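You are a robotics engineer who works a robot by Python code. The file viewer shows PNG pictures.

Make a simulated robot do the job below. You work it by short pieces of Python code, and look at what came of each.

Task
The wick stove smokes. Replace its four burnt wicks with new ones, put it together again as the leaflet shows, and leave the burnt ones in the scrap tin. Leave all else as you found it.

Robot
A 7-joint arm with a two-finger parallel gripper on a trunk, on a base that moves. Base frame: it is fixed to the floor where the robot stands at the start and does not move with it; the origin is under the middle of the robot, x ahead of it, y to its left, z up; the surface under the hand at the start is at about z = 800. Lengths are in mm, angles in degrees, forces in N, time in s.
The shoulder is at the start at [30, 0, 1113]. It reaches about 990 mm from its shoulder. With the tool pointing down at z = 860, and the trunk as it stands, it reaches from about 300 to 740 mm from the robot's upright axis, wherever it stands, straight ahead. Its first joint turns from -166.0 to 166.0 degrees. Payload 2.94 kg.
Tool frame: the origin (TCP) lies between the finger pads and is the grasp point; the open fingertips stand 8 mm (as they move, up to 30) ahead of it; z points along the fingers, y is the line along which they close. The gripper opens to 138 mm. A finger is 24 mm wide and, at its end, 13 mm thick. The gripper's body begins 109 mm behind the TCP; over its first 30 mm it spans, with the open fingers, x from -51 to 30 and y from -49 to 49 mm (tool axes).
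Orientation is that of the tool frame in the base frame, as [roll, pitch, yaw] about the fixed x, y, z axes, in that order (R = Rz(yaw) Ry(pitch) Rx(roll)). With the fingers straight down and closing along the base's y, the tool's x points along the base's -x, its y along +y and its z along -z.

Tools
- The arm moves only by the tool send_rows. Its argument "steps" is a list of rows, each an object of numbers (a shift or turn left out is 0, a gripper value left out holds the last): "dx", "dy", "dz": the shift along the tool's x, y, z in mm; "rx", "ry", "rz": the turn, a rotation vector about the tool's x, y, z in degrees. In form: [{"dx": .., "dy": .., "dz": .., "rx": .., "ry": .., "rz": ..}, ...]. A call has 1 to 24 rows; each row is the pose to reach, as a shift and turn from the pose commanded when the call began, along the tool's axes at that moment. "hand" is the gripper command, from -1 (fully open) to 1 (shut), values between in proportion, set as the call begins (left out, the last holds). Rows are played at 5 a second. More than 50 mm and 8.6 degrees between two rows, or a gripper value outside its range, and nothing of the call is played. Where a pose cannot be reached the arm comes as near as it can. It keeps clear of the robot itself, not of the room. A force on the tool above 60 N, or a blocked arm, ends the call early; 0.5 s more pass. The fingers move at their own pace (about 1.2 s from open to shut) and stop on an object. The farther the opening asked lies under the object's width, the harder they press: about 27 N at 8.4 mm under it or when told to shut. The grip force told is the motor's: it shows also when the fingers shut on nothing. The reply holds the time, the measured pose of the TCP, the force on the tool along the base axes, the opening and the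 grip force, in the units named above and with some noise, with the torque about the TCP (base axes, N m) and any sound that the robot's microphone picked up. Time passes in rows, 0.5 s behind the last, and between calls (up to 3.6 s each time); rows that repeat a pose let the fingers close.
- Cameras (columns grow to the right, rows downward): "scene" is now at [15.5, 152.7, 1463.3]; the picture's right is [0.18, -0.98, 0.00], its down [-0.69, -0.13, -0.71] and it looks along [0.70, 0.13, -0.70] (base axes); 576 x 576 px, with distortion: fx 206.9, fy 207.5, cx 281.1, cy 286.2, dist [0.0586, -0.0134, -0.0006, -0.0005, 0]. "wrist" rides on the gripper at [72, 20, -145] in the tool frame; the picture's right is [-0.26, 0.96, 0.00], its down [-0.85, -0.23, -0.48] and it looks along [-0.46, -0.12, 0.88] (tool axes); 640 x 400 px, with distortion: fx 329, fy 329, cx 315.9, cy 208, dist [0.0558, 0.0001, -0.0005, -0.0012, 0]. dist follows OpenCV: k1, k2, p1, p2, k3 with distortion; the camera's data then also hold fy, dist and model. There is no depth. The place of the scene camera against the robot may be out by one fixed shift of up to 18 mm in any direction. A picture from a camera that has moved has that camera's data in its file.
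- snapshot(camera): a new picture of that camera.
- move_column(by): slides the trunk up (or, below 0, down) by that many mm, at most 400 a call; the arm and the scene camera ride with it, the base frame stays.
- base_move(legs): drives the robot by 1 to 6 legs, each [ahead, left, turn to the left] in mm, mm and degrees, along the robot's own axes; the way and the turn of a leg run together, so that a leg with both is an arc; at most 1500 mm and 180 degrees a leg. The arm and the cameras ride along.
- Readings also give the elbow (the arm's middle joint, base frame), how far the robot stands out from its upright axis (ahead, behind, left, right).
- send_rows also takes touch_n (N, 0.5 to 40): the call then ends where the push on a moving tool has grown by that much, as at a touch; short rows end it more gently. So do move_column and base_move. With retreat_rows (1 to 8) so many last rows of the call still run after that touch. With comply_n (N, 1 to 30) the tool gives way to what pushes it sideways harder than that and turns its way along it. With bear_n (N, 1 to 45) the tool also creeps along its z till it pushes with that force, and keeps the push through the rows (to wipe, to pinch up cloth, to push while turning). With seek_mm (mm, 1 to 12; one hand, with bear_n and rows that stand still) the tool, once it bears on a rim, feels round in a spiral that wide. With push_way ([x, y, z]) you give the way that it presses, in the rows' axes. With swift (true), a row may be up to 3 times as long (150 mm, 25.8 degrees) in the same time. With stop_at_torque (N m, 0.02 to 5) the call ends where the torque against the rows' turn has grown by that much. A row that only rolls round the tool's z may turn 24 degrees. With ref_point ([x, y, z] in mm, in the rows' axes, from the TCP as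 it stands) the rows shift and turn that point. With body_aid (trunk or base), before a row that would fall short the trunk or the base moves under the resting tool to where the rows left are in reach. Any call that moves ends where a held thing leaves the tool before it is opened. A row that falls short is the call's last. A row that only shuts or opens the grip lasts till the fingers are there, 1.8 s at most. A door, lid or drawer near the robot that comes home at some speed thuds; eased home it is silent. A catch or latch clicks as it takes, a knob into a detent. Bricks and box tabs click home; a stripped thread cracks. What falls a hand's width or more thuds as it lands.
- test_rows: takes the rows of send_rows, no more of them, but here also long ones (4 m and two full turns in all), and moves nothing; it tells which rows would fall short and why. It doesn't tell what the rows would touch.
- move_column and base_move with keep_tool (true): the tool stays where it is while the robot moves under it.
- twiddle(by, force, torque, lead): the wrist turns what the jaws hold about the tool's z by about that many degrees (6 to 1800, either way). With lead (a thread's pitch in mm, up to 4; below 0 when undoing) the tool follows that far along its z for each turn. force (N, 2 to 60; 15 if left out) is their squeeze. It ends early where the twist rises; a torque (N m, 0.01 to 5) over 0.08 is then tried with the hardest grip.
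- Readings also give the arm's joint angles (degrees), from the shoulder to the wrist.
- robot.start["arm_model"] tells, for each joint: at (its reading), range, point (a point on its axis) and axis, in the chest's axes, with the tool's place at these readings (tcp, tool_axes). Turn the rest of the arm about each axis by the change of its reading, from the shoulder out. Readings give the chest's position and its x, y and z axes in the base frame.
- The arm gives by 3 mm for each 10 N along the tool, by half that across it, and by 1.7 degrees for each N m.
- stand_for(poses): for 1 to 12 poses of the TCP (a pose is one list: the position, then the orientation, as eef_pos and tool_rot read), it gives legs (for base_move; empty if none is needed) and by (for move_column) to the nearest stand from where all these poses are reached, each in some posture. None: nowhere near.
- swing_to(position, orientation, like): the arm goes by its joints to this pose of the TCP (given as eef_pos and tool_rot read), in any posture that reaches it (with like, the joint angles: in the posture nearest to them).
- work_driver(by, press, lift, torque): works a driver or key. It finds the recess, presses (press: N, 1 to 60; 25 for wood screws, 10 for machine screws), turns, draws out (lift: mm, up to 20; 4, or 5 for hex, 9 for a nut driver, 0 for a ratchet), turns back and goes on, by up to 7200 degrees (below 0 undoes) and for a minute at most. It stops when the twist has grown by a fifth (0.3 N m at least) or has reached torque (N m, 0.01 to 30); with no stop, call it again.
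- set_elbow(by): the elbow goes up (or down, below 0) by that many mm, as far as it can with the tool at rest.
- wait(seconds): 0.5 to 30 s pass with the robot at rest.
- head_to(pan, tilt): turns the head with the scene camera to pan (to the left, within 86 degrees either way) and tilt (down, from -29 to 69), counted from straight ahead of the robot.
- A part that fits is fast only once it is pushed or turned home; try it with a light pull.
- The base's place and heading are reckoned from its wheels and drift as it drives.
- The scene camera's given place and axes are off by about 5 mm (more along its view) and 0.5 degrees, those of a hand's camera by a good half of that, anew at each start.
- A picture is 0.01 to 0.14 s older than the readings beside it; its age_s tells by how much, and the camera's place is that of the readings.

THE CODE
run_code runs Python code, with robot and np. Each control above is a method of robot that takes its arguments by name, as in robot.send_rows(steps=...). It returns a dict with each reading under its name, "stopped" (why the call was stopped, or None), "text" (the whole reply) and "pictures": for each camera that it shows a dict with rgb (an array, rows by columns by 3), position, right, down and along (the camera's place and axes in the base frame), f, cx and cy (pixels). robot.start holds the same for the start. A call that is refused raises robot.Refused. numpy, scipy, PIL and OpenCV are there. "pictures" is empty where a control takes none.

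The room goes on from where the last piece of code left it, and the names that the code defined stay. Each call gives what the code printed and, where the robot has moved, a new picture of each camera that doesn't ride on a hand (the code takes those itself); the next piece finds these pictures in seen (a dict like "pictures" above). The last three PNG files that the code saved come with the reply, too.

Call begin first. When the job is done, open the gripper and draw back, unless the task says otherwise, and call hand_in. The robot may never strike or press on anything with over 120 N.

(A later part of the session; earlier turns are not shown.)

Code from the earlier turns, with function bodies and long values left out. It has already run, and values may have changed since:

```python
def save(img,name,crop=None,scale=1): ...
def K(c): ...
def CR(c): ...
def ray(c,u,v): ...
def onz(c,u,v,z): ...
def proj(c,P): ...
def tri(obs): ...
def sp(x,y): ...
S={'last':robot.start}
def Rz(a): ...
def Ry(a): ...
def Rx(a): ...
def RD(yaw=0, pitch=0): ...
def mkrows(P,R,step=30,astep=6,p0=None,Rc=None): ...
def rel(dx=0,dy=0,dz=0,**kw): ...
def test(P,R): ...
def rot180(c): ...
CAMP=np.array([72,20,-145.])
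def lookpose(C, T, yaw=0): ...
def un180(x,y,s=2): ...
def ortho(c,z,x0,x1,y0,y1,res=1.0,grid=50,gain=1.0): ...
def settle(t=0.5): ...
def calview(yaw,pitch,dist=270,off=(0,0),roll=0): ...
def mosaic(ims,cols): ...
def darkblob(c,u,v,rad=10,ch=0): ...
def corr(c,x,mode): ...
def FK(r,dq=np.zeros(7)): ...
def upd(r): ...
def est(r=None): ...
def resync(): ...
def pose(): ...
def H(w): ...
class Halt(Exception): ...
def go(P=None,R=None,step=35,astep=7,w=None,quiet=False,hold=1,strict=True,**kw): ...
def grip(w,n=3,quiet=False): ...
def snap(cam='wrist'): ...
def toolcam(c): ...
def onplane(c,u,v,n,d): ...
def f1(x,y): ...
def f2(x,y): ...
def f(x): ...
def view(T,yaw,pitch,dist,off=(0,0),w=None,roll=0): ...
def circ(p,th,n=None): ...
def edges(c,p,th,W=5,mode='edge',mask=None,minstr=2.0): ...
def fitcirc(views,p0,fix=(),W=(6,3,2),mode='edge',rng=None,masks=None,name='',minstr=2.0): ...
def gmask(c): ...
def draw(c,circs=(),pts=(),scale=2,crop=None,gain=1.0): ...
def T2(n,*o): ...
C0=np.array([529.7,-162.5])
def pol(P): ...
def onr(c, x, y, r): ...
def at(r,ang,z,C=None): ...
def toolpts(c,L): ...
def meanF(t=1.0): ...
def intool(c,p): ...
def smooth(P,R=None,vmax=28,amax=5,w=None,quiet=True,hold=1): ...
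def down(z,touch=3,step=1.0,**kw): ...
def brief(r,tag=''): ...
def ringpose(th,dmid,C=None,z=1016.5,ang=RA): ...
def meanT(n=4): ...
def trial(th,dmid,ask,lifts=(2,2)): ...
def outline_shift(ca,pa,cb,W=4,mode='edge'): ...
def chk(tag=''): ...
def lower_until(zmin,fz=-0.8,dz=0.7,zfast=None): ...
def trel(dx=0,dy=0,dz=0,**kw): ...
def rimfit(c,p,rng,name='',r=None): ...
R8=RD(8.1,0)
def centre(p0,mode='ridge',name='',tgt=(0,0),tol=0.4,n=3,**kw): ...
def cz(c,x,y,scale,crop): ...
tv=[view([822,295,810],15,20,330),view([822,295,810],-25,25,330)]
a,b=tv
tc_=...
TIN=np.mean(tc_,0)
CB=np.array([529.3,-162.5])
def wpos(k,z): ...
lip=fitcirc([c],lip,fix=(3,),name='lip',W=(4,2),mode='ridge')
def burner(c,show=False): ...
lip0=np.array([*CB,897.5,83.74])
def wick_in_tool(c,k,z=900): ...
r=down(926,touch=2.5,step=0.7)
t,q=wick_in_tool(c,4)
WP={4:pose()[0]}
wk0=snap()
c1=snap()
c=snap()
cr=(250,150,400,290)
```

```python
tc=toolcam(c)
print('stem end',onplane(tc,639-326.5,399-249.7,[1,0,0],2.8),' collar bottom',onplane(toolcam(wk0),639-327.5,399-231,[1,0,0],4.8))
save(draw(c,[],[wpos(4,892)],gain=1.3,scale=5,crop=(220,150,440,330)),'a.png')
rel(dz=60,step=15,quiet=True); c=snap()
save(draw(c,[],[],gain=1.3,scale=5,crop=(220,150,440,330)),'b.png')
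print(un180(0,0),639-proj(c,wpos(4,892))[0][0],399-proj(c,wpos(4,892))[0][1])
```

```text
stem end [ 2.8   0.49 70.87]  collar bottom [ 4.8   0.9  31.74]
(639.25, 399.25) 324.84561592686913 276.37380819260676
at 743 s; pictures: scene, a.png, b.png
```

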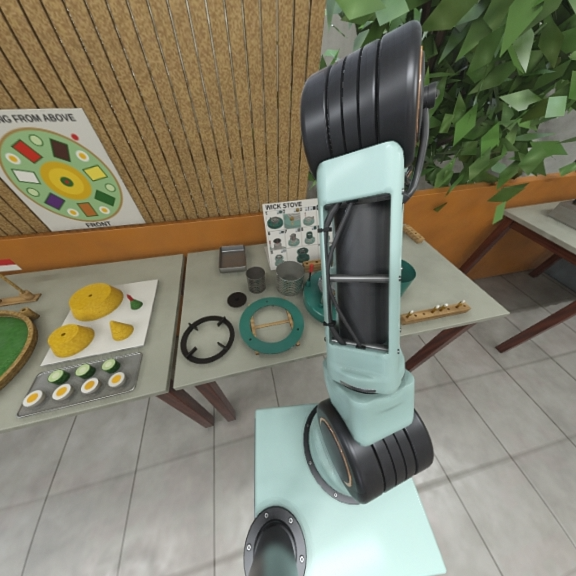

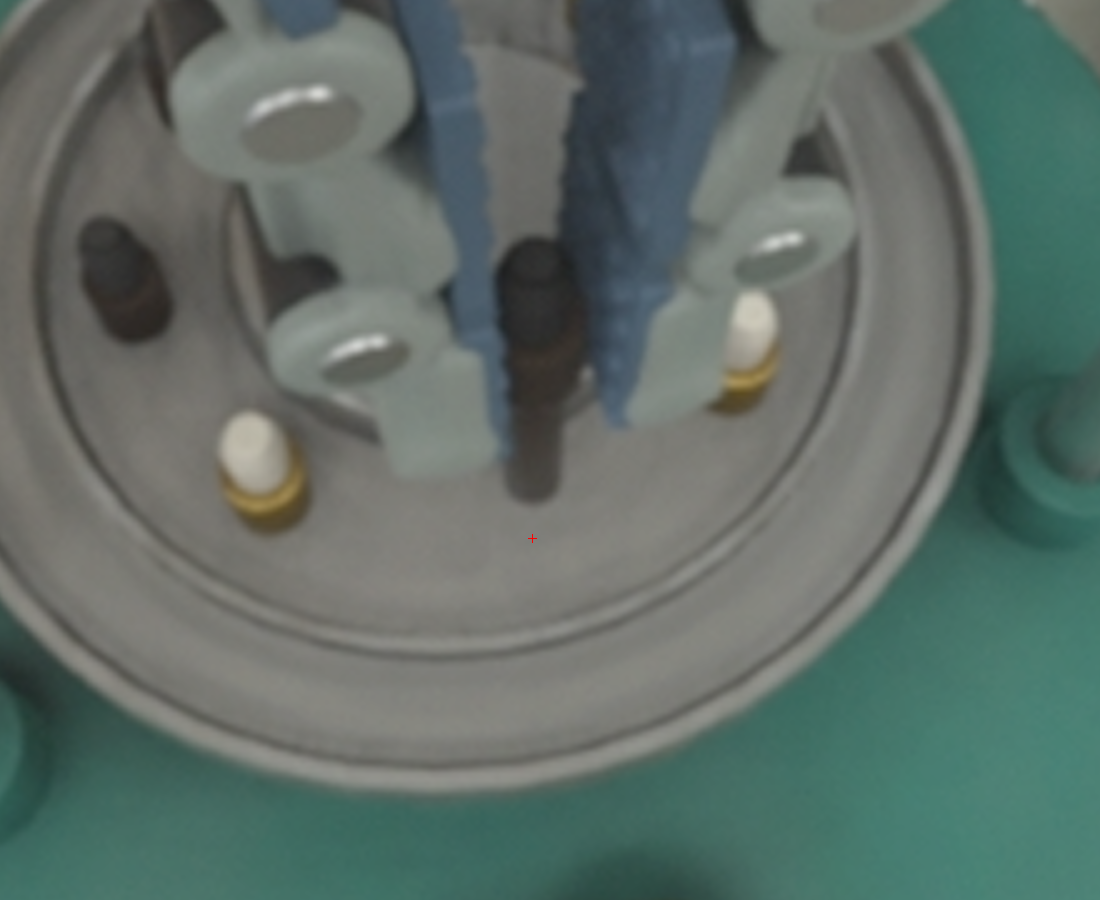

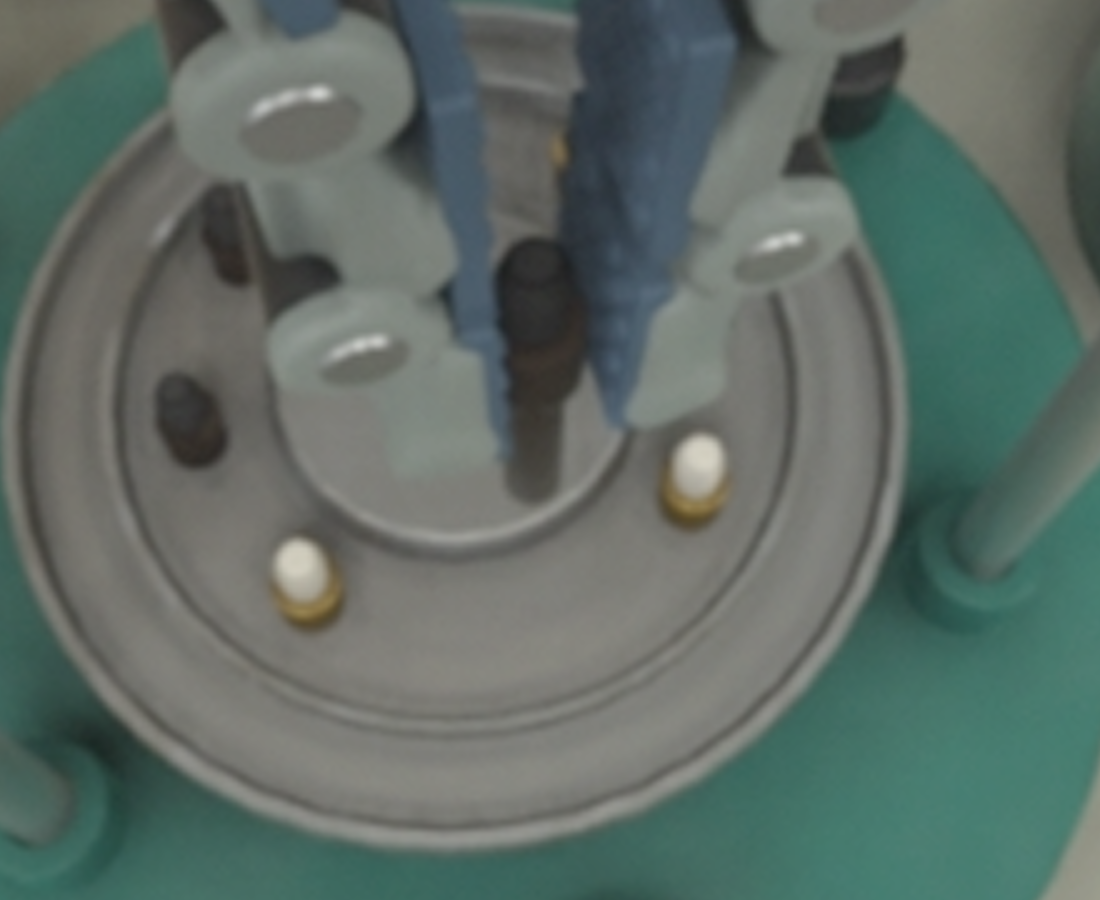

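```python
REF={4:wk0}
Rtin=RD(10,55)
def tinpose(off):
    e=np.array([TIN[0],TIN[1],807.])+Rz(4.5)@np.array([45,off,0]); return e-Rtin[:,2]*71
def to_tin(off):
    P=pose()[0]; 
    if P[2]<1120: smooth([P[0],P[1],1120])
    smooth([600,280,1090],RD(10,20),vmax=32)
    T=tinpose(off); smooth(T+[-25,0,70],Rtin,vmax=28)
    smooth(T+[0,0,12],vmax=14)
    c=snap(); r=go(T,step=2,touch_n=2.5,quiet=True); return c
print(tinpose(30),tinpose(30)+Rtin@CAMP); test(tinpose(30),Rtin)
c=to_tin(30); brief(S['last'])
c=snap(); save(draw(c,gain=1.3),'a.png')
```

```text
[801.78 315.27 847.72] [640.66 307.17 871.91]
every row is in reach
 est [802.3 315.1 850.2] err [ 0.5 -0.1  2.4] aerr [-0.  -0.4  0. ] F [0.2, 0.1, -1.1] T [-0.01, 0.01, 0.01] g 12.3 27.3
at 755 s; pictures: scene, a.png
```

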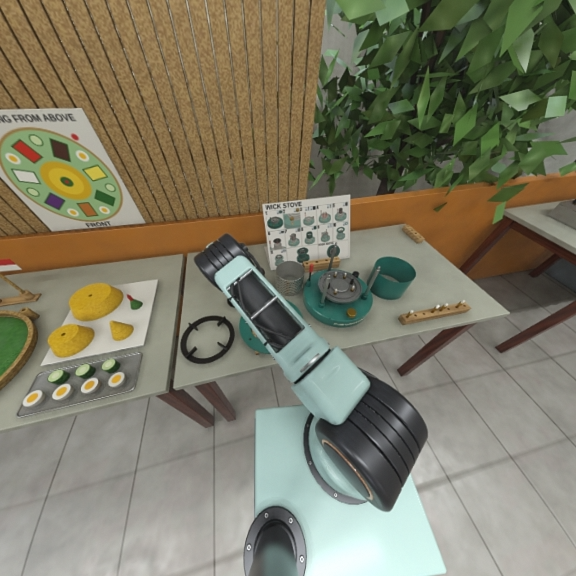

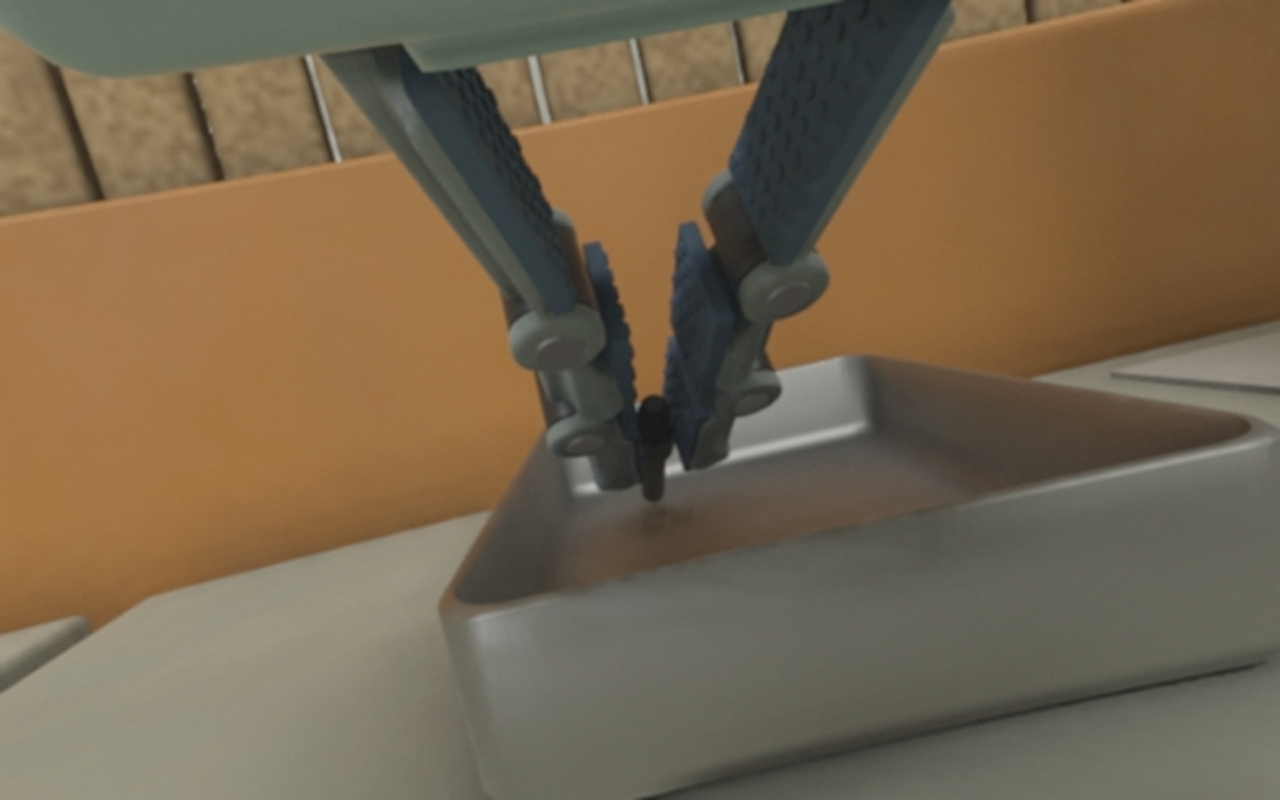

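```python
def drop():
    r=go(pose()[0]+[0,0,-3],step=1,touch_n=2,quiet=True)
    grip(19,5); 
    smooth(pose()[0]+[-25,0,60],vmax=14)
    smooth([700,290,985],RD(10,22),vmax=24)
    return snap()
c=drop(); save(draw(c,gain=1.4),'a.png')
```

```text
grip est [801.8 315.4 847.1] err [0.  0.2 2.4] aerr [-0.  -0.5  0. ] F [0.4, 0.8, 0.4] T [0.0, 0.01, -0.01] g 18.9 0.1  mean force: [-0.02, -0.23, -0.15]
at 762 s; pictures: scene, a.png
```

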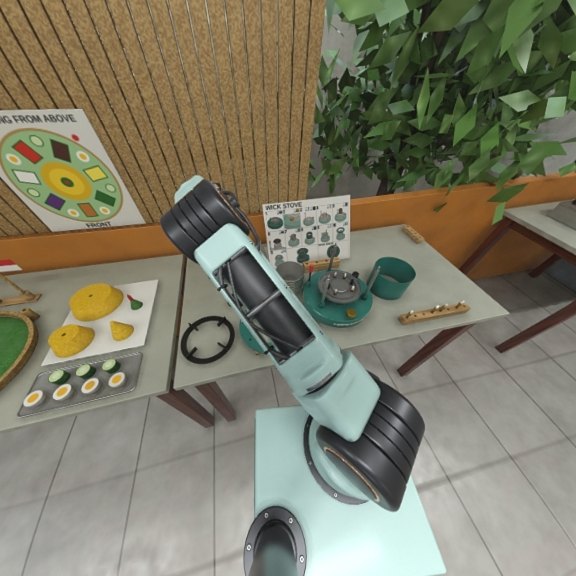

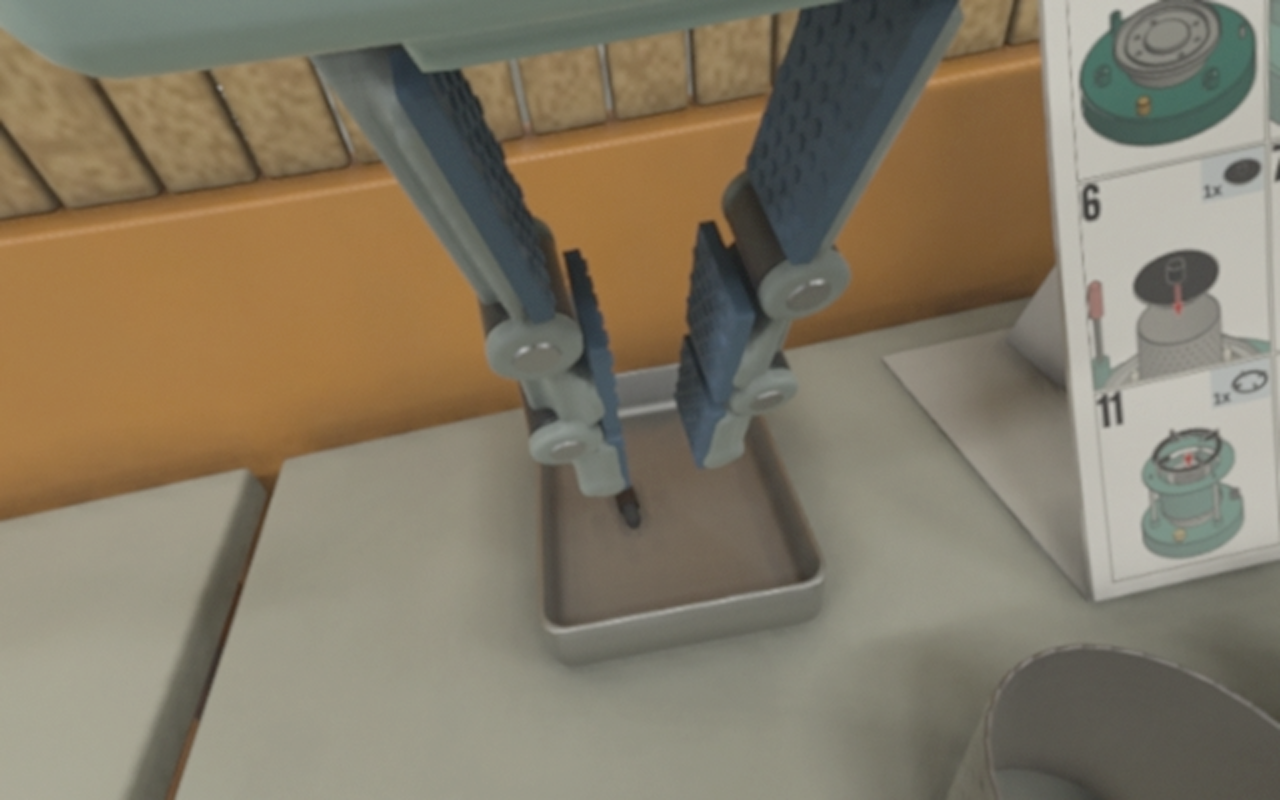

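```python
HD={4:8.1,2:-81.9,1:53.1,6:98.1}
def over_wick(k):
    P=pose()[0]
    smooth([580,150,1110],RD(10,5),vmax=32) if P[1]>100 else None
    smooth(wpos(k,1110),RD(HD[k],0),vmax=32,amax=6,w=19)
    smooth(wpos(k,965),vmax=18,hold=2)
    c=snap(); t,q=wick_in_tool(c,k); print(t)
    trel(t[0],t[1],0,quiet=True)
    r=down(940,touch=2.5,step=3)
    c=snap(); t,q=wick_in_tool(c,k); print(t)
    return c,t,q
def showb(c,q,name='a.png',gain=1.5):
    save(draw(c,[q],[at(50,8.1+45*k,z+q[2]-897.5,q[:2]) for k in range(8) for z in (894,906)],gain=gain,scale=5,crop=(200,110,450,320)),name)
c,t,q=over_wick(2); showb(c,q)
```

```text
lip [ 529.66 -162.9   898.09   83.74] n 103 inl 98 med 0.27
[ 0.14 -0.51 64.36]
lip [ 529.74 -162.84  898.03   83.74] n 106 inl 80 med 0.28
[-0.26  0.41 39.57]
at 776 s; pictures: scene, a.png
```

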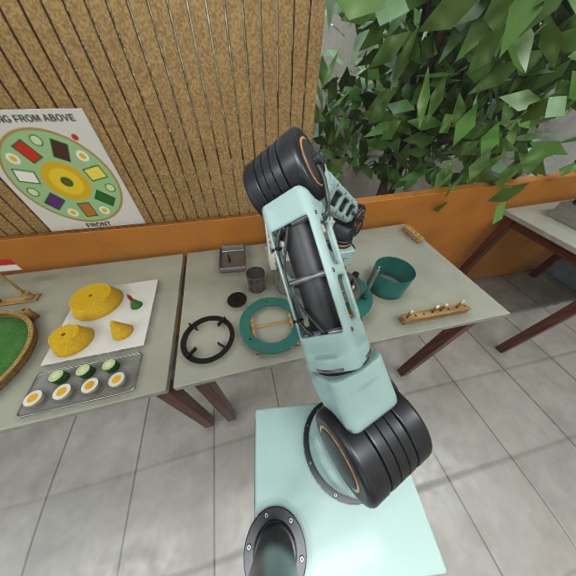

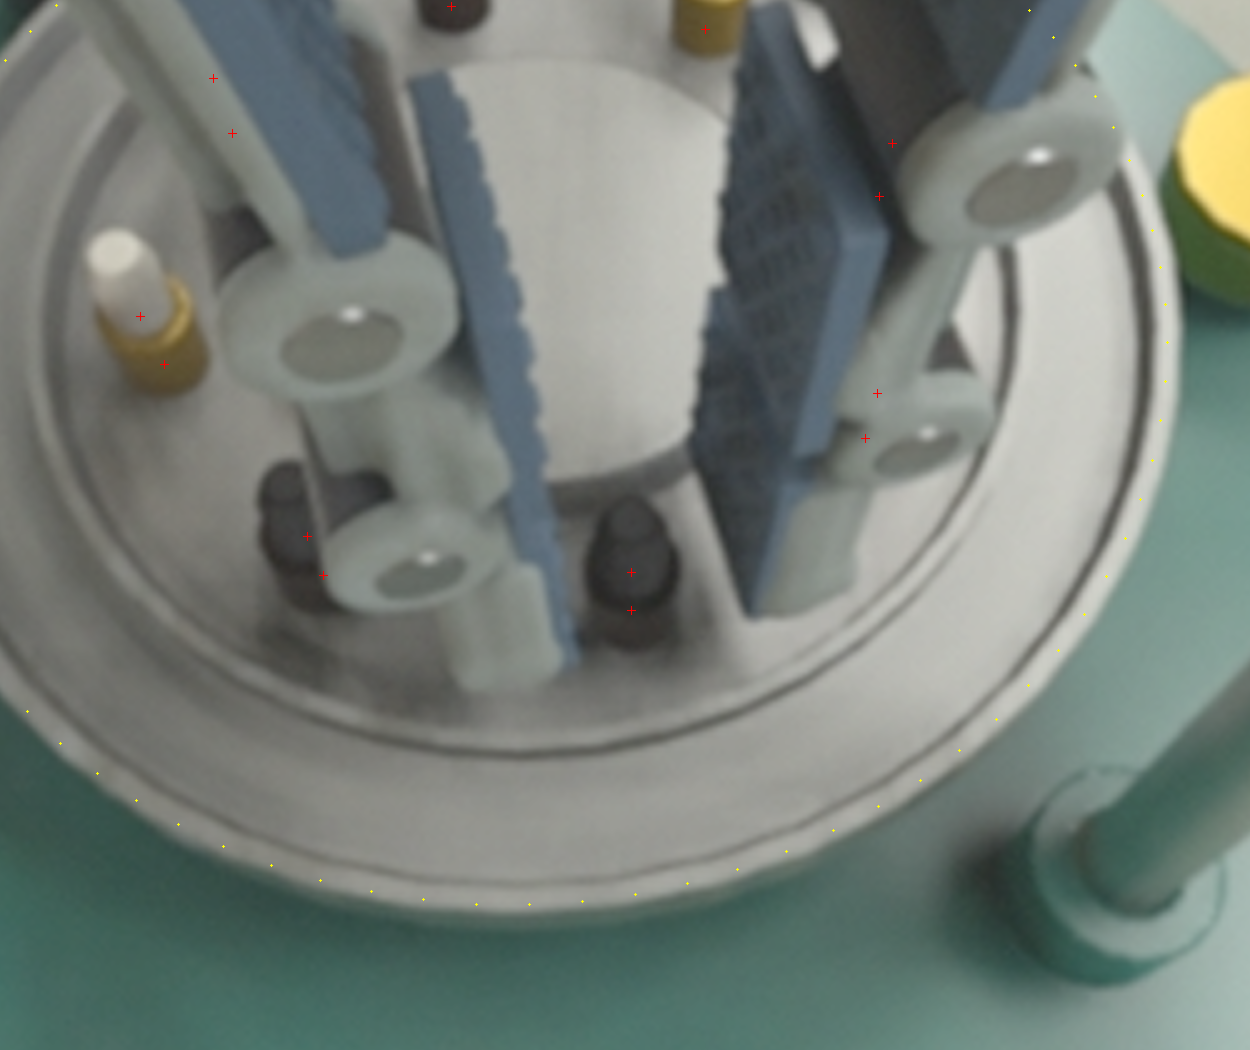

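```python
PRE={}
def pull(k):
    r=down(926.5,touch=2.5,step=1); PRE[k]=snap(); t,q=wick_in_tool(PRE[k],k); print('pre',t)
    WP[k]=pose()[0]
    r=grip(0,5); assert 11<r['grip_width']<13.5
    REF[k]=snap()
    r=rel(dz=14,step=1,touch_n=12,hold=1)
    r=rel(dz=46,step=4,touch_n=6,hold=1); assert 11<r['grip_width']<13.5 and not r['stopped']
    c=snap(); cr=(230,130,420,310)
    return np.hstack([draw(x,gain=1.5,scale=3,crop=cr) for x in (REF[k],c)])
im=pull(2); save(im,'a.png')
c=to_tin(8); c=drop(); save(draw(c,gain=1.4),'b.png')
c,t,q=over_wick(1); showb(c,q,'c.png')
```

```text
lip [ 529.86 -162.95  898.39   83.74] n 101 inl 77 med 0.26
pre [ 0.61  0.27 26.71]
grip est [ 522.7 -115.   926.9] err [ 0.9 -2.   0.4] aerr [ 0.3 -0.6  0.1] F [-0.7, 0.4, 0.2] T [0.0, 0.0, 0.02] g 12.0 26.8  mean force: [-0.06, 0.13, 0.23]
go est [ 523.3 -114.3  939. ] err [ 1.6 -1.3 -1.5] aerr [ 0.2 -0.5  0.1] F [-0.5, 0.8, -0.2] T [0.0, 0.04, 0.04] g 12.0 26.7  
go est [ 522.7 -113.6  986.1] err [ 1.  -0.6 -0.4] aerr [ 0.2 -0.5  0.1] F [-0.6, 0.6, -0.5] T [-0.03, 0.01, 0.01] g 12.0 27.2  
go est [803.1 293.7 847.6] err [-0.4  0.4  2.8] aerr [-0.1 -0.5  0. ] F [0.1, 0.2, 0.9] T [0.02, -0.03, -0.01] g 12.0 26.7 STOP:stopped in row 4: the force on the tool changed by as much as was asked; th 
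grip est [803.2 293.7 847.6] err [0.1 0.  0. ] aerr [0. 0. 0.] F [0.3, 0.5, -0.2] T [-0.05, -0.01, 0.0] g 19.0 0.1  mean force: [-0.13, -0.11, 0.05]
lip [ 529.84 -163.    899.41   83.74] n 65 inl 53 med 0.29
[-0.87  1.39 61.96]
lip [ 530.67 -161.6   897.69   83.74] n 58 inl 53 med 0.18
[-1.32  0.16 38.27]
at 821 s; pictures: scene, a.png, b.png, c.png
```

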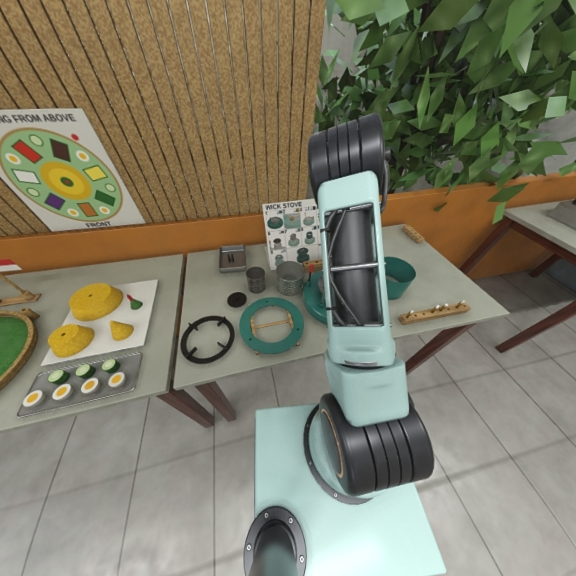

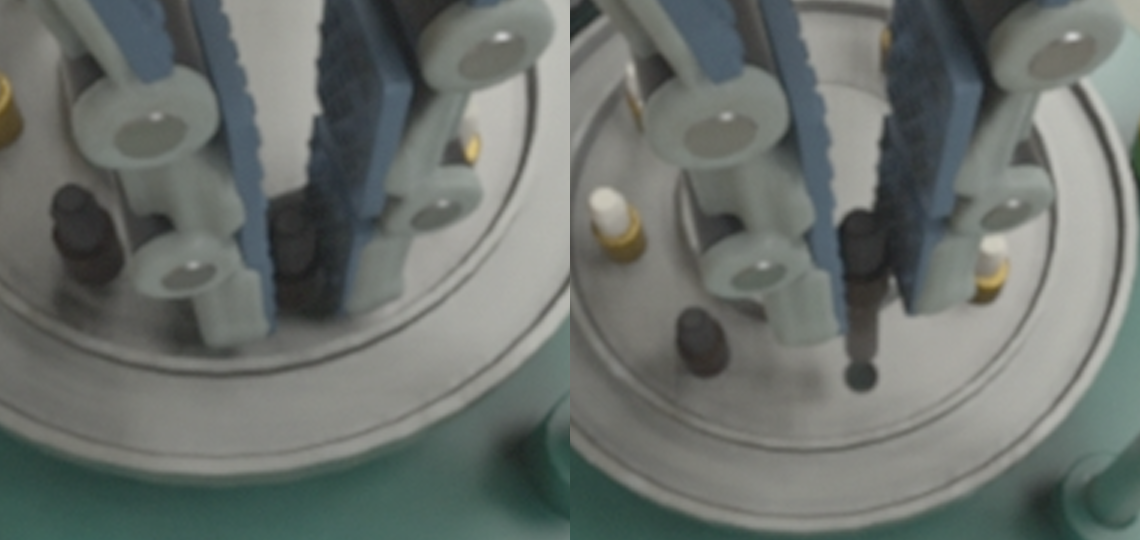

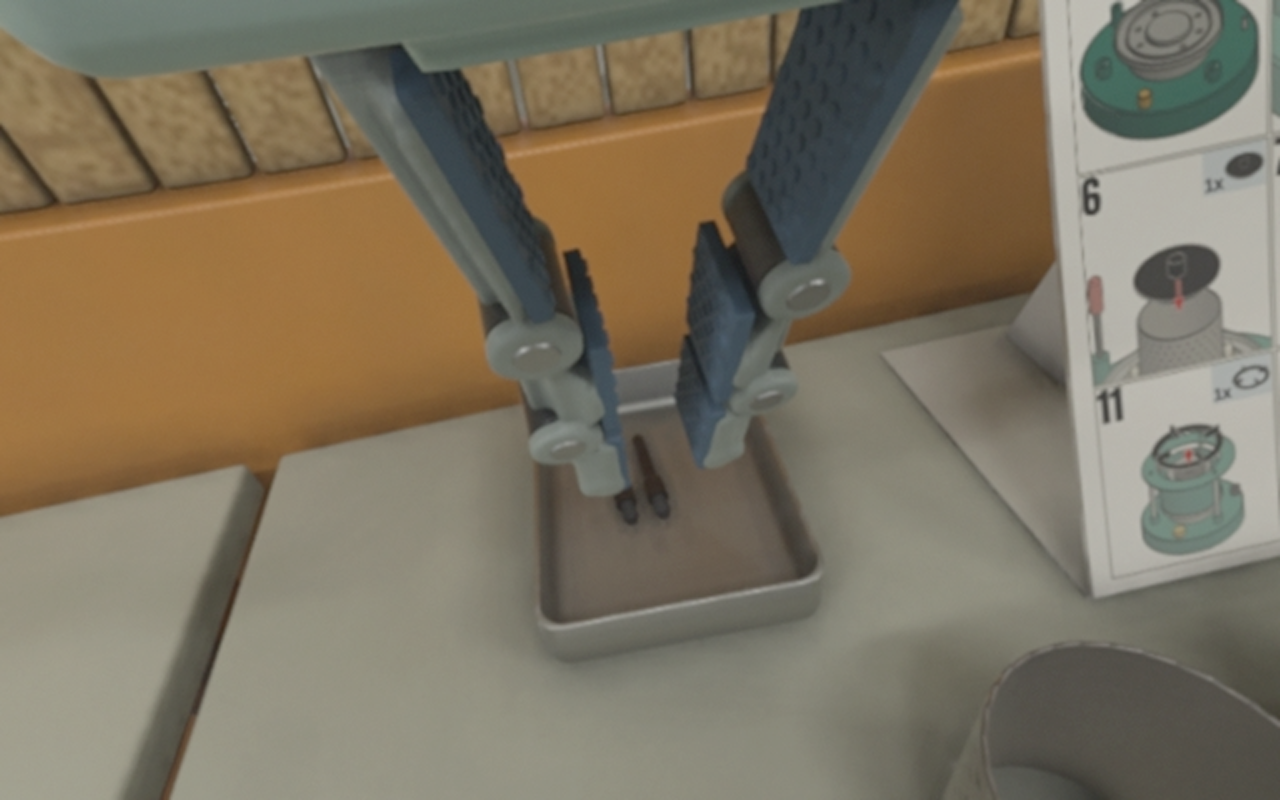

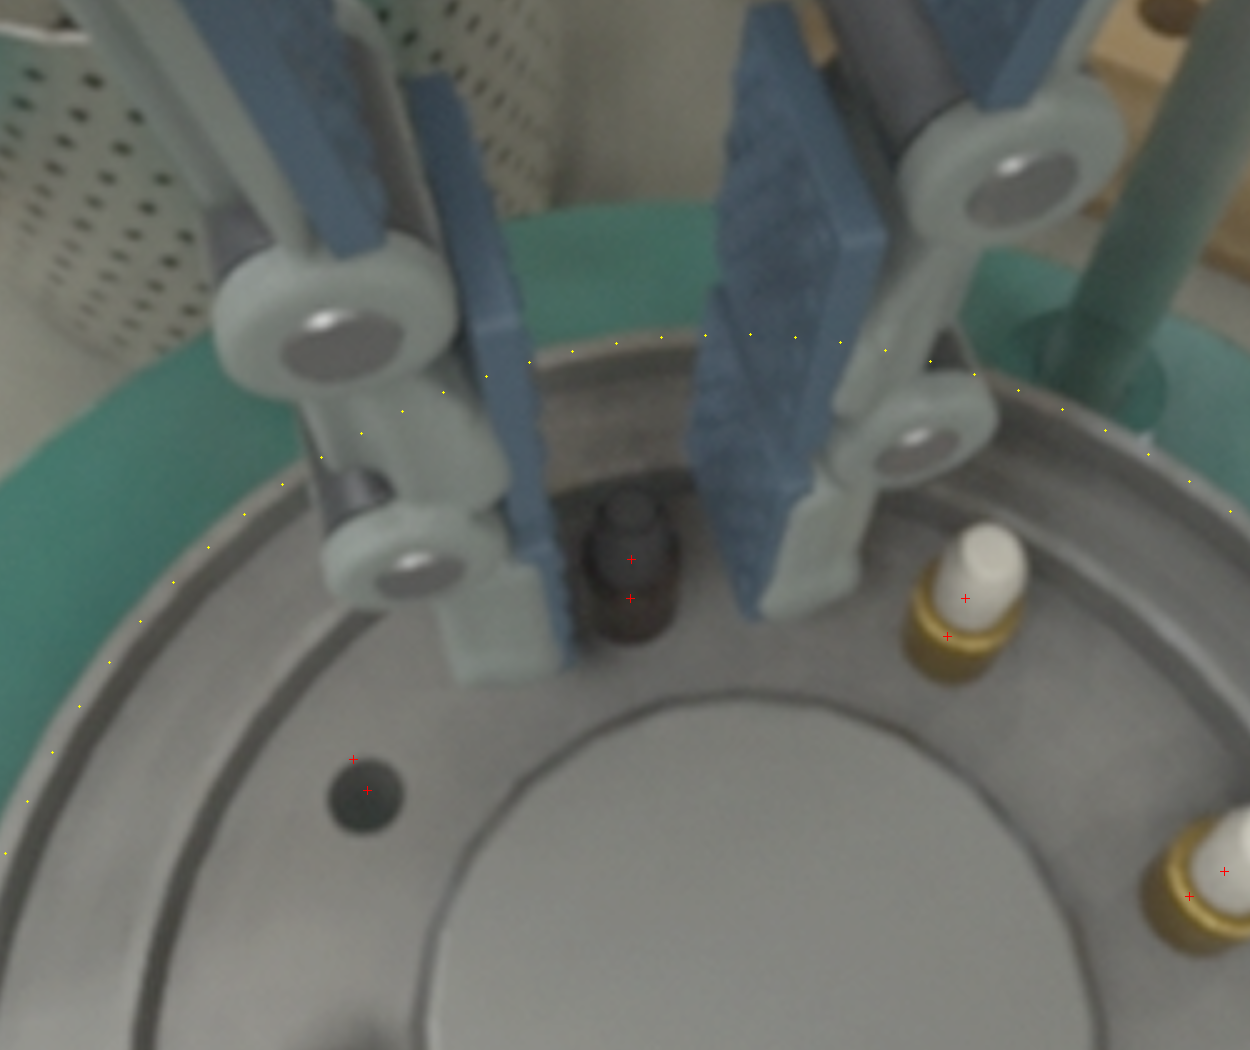

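```python
trel(-0.7,0,0,quiet=True)
im=pull(1); save(im,'a.png')
c=to_tin(-12); c=drop(); save(draw(c,gain=1.4),'b.png')
c,t,q=over_wick(6); showb(c,q,'c.png')
```

```text
go est [ 560.5 -121.9  928.6] err [ 1.4 -1.5  2.1] aerr [ 0.2 -0.3  0.1] F [-0.1, -0.7, -0.2] T [0.01, -0.02, 0.02] g 19.0 0.1 STOP:stopped in row 13: the force on the tool changed by as much as was asked; t 
lip [ 531.07 -161.72  897.4    83.74] n 62 inl 54 med 0.26
pre [-0.34 -0.67 28.34]
grip est [ 560.  -121.8  928.4] err [ 0.9 -1.4  0. ] aerr [ 0.2 -0.3  0.1] F [-0.1, -0.4, 0.2] T [-0.03, 0.02, 0.0] g 12.3 26.6  mean force: [0.1, -0.11, 0.1]
go est [ 559.7 -122.2  942.1] err [ 0.5 -1.8 -0.2] aerr [ 0.2 -0.3  0.1] F [-0.7, 0.6, -0.5] T [0.01, -0.01, 0.03] g 12.3 26.7  
go est [ 560.5 -122.   988.8] err [ 1.3 -1.6  0.5] aerr [ 0.2 -0.3  0.1] F [-0.2, -0.6, -0.4] T [-0.02, 0.03, 0.0] g 12.3 26.9  
go est [805.8 272.7 848.8] err [ 0.7 -0.7  4.1] aerr [ 0.3 -0.1 -0.1] F [-0.4, -0.1, 0.0] T [0.0, 0.0, 0.01] g 12.3 27.2 STOP:stopped in row 3: the force on the tool changed by as much as was asked; th 
grip est [805.8 272.7 848.9] err [0.  0.  0.1] aerr [0. 0. 0.] F [-0.3, 0.0, -0.1] T [-0.03, -0.02, 0.0] g 18.9 0.0  mean force: [-0.09, 0.01, -0.41]
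lip [ 530.14 -161.78  898.28   83.74] n 102 inl 96 med 0.23
[-1.22  0.34 65.3 ]
lip [ 529.73 -161.79  897.73   83.74] n 103 inl 79 med 0.32
[ 0.04  0.65 40.69]
at 866 s; pictures: scene, a.png, b.png, c.png
```

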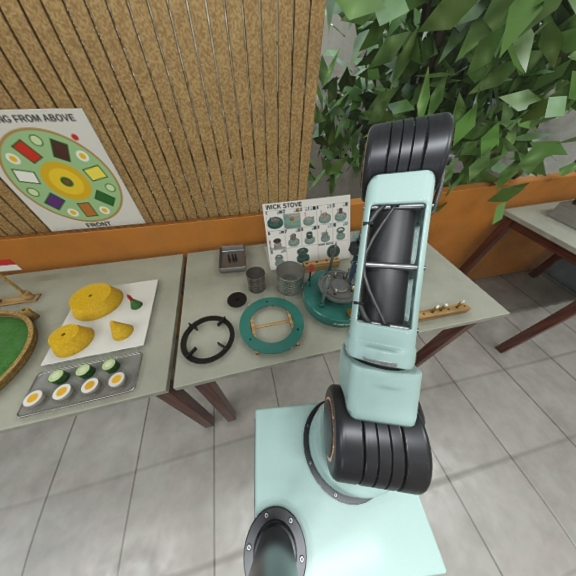

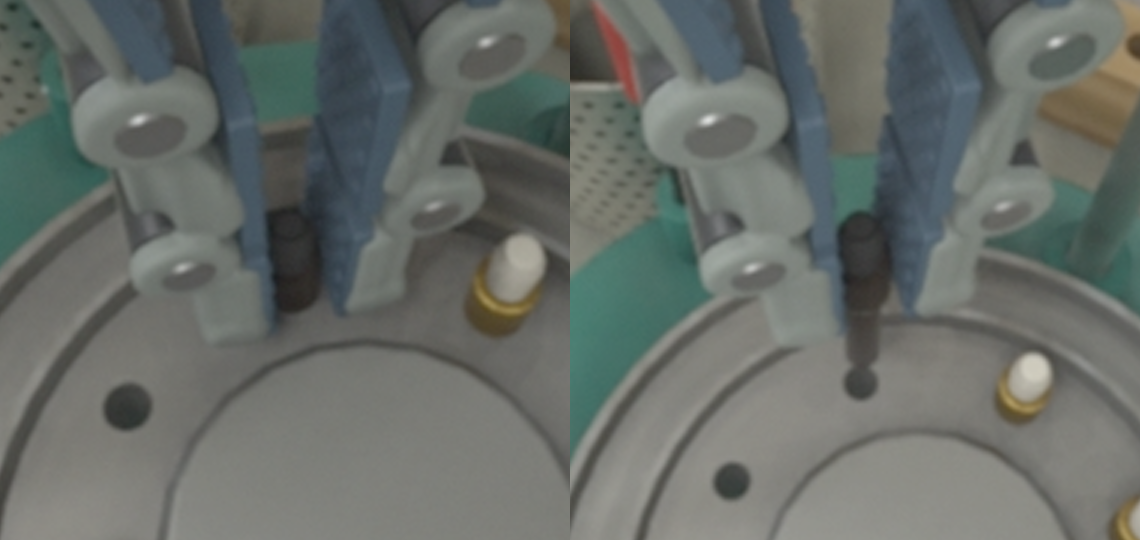

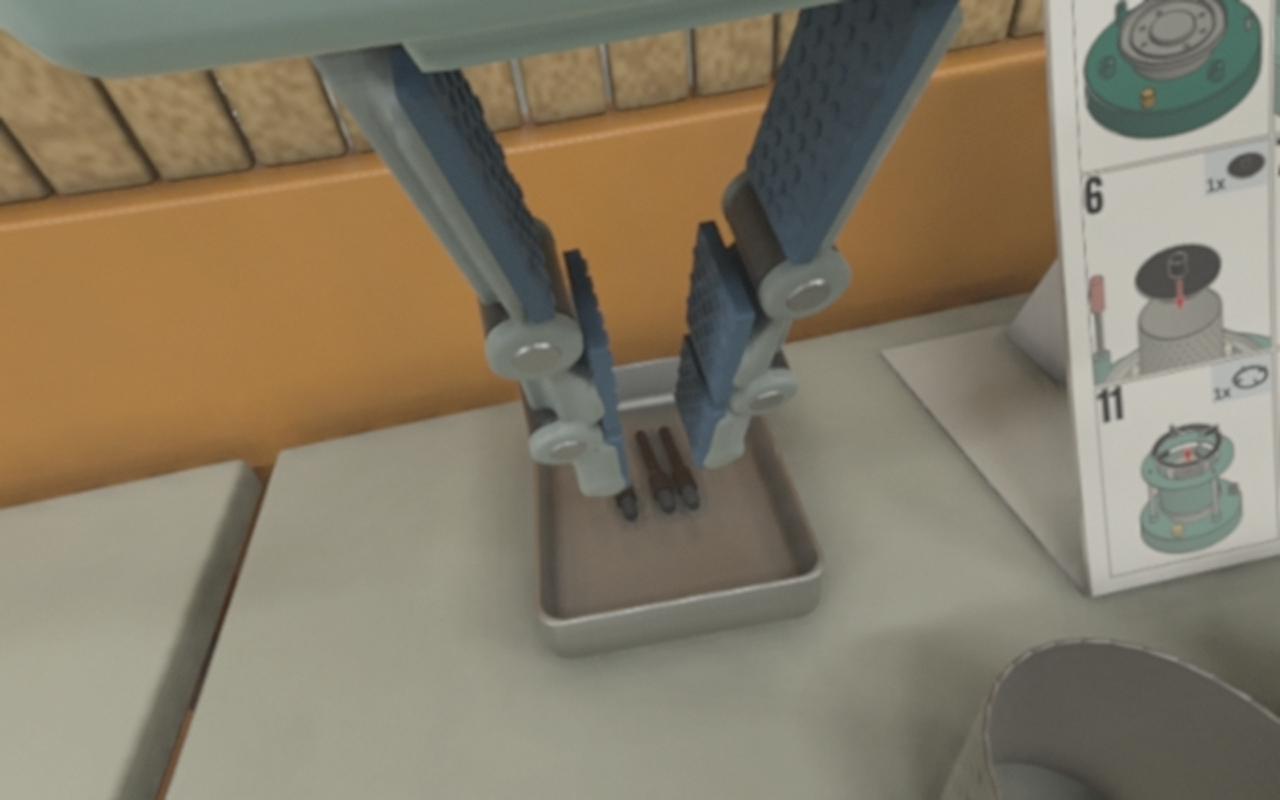

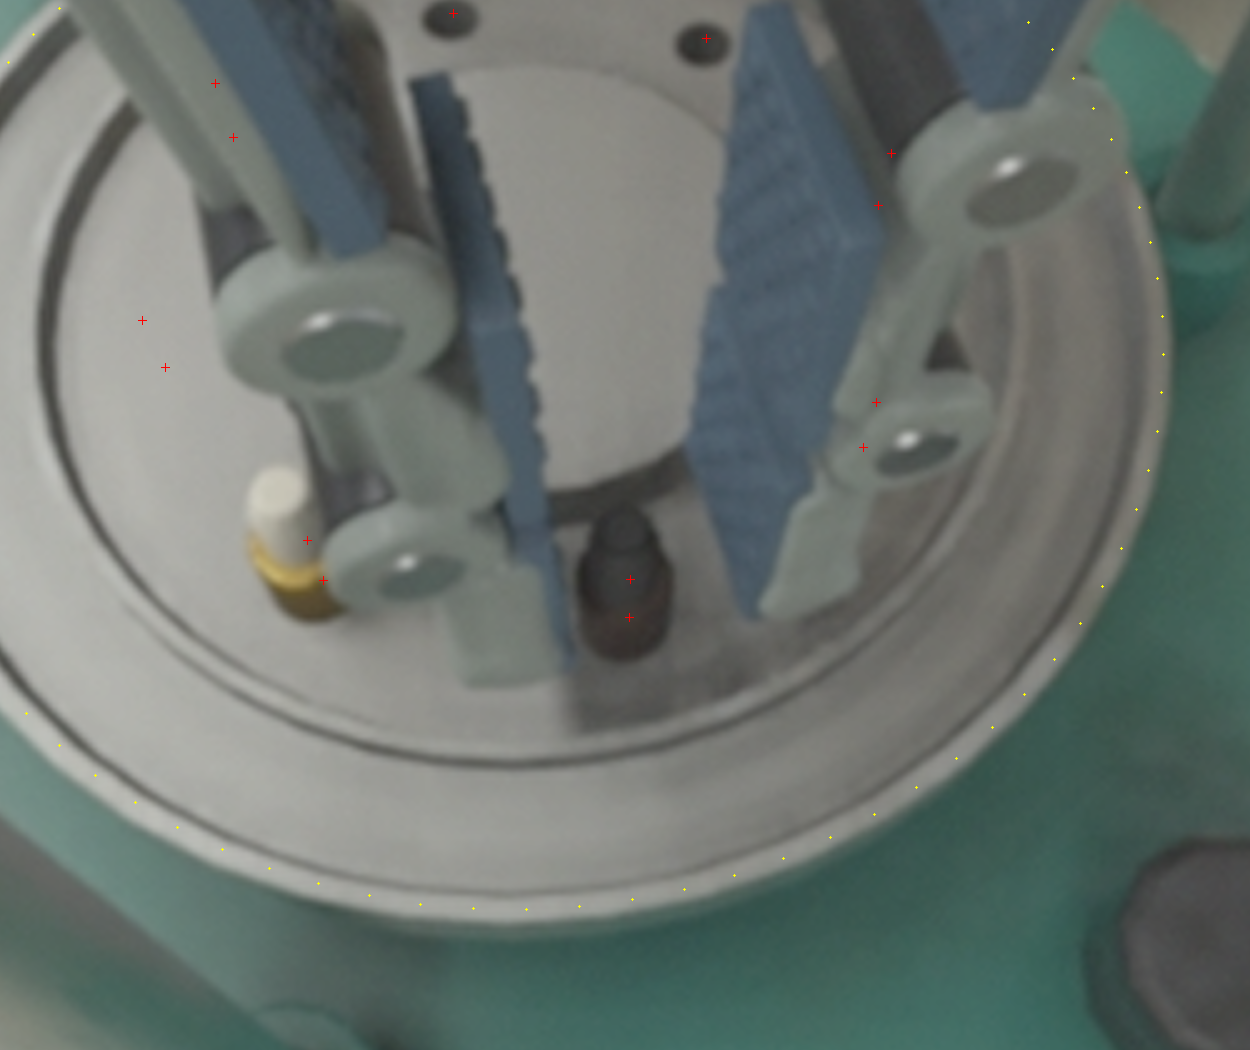

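```python
trel(0,1.0,0,quiet=True)
im=pull(6); save(im,'a.png')
c=to_tin(-32); c=drop(); grip(70,3,quiet=True); c=snap(); save(draw(c,gain=1.4),'b.png')
smooth([580,150,1110],RD(10,5),vmax=32,w=138.2)
smooth([500,-150,1110],RD(8,-10),vmax=32)
hv=[view([*C0,893],8,-22,345),view([*C0,893],-60,-10,350),view([*C0,893],80,-10,350)]
save(mosaic([draw(c,gain=1.2,scale=4,crop=(240,120,400,280)) for c in hv],2),'c.png'); print([c['tp'] for c in hv])
```

```text
lip [ 529.46 -162.71  897.93   83.74] n 98 inl 79 med 0.3
pre [ 0.19 -0.97 27.7 ]
grip est [ 535.3 -212.3  927.9] err [ 0.4 -1.3  1.4] aerr [-0.1 -0.   0.3] F [-0.3, 0.0, -0.4] T [-0.04, 0.01, -0.01] g 11.9 27.0  mean force: [0.15, 0.02, 0.11]
go est [ 536.  -211.9  942.3] err [ 1.1 -0.9  1.8] aerr [-0.1  0.   0.3] F [0.2, -0.1, -0.3] T [0.0, 0.02, -0.02] g 11.9 26.8  
go est [ 536.6 -211.5  987.9] err [ 1.7 -0.5  1.4] aerr [-0.1 -0.1  0.3] F [0.2, -0.1, 0.8] T [0.0, -0.01, -0.02] g 11.9 26.4  
grip est [805.1 253.6 844.2] err [-1.5  0.1 -0.6] aerr [-0.3  0.3 -0. ] F [0.0, 0.2, 0.7] T [-0.01, 0.02, 0.02] g 18.9 0.2  mean force: [-0.3, -0.06, 0.2]
[array([ 506.31, -142.51, 1074.31]), array([ 520.03,  -99.92, 1069.67]), array([ 496.64, -216.83, 1070.71])]
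at 914 s; pictures: scene, a.png, b.png, c.png
```

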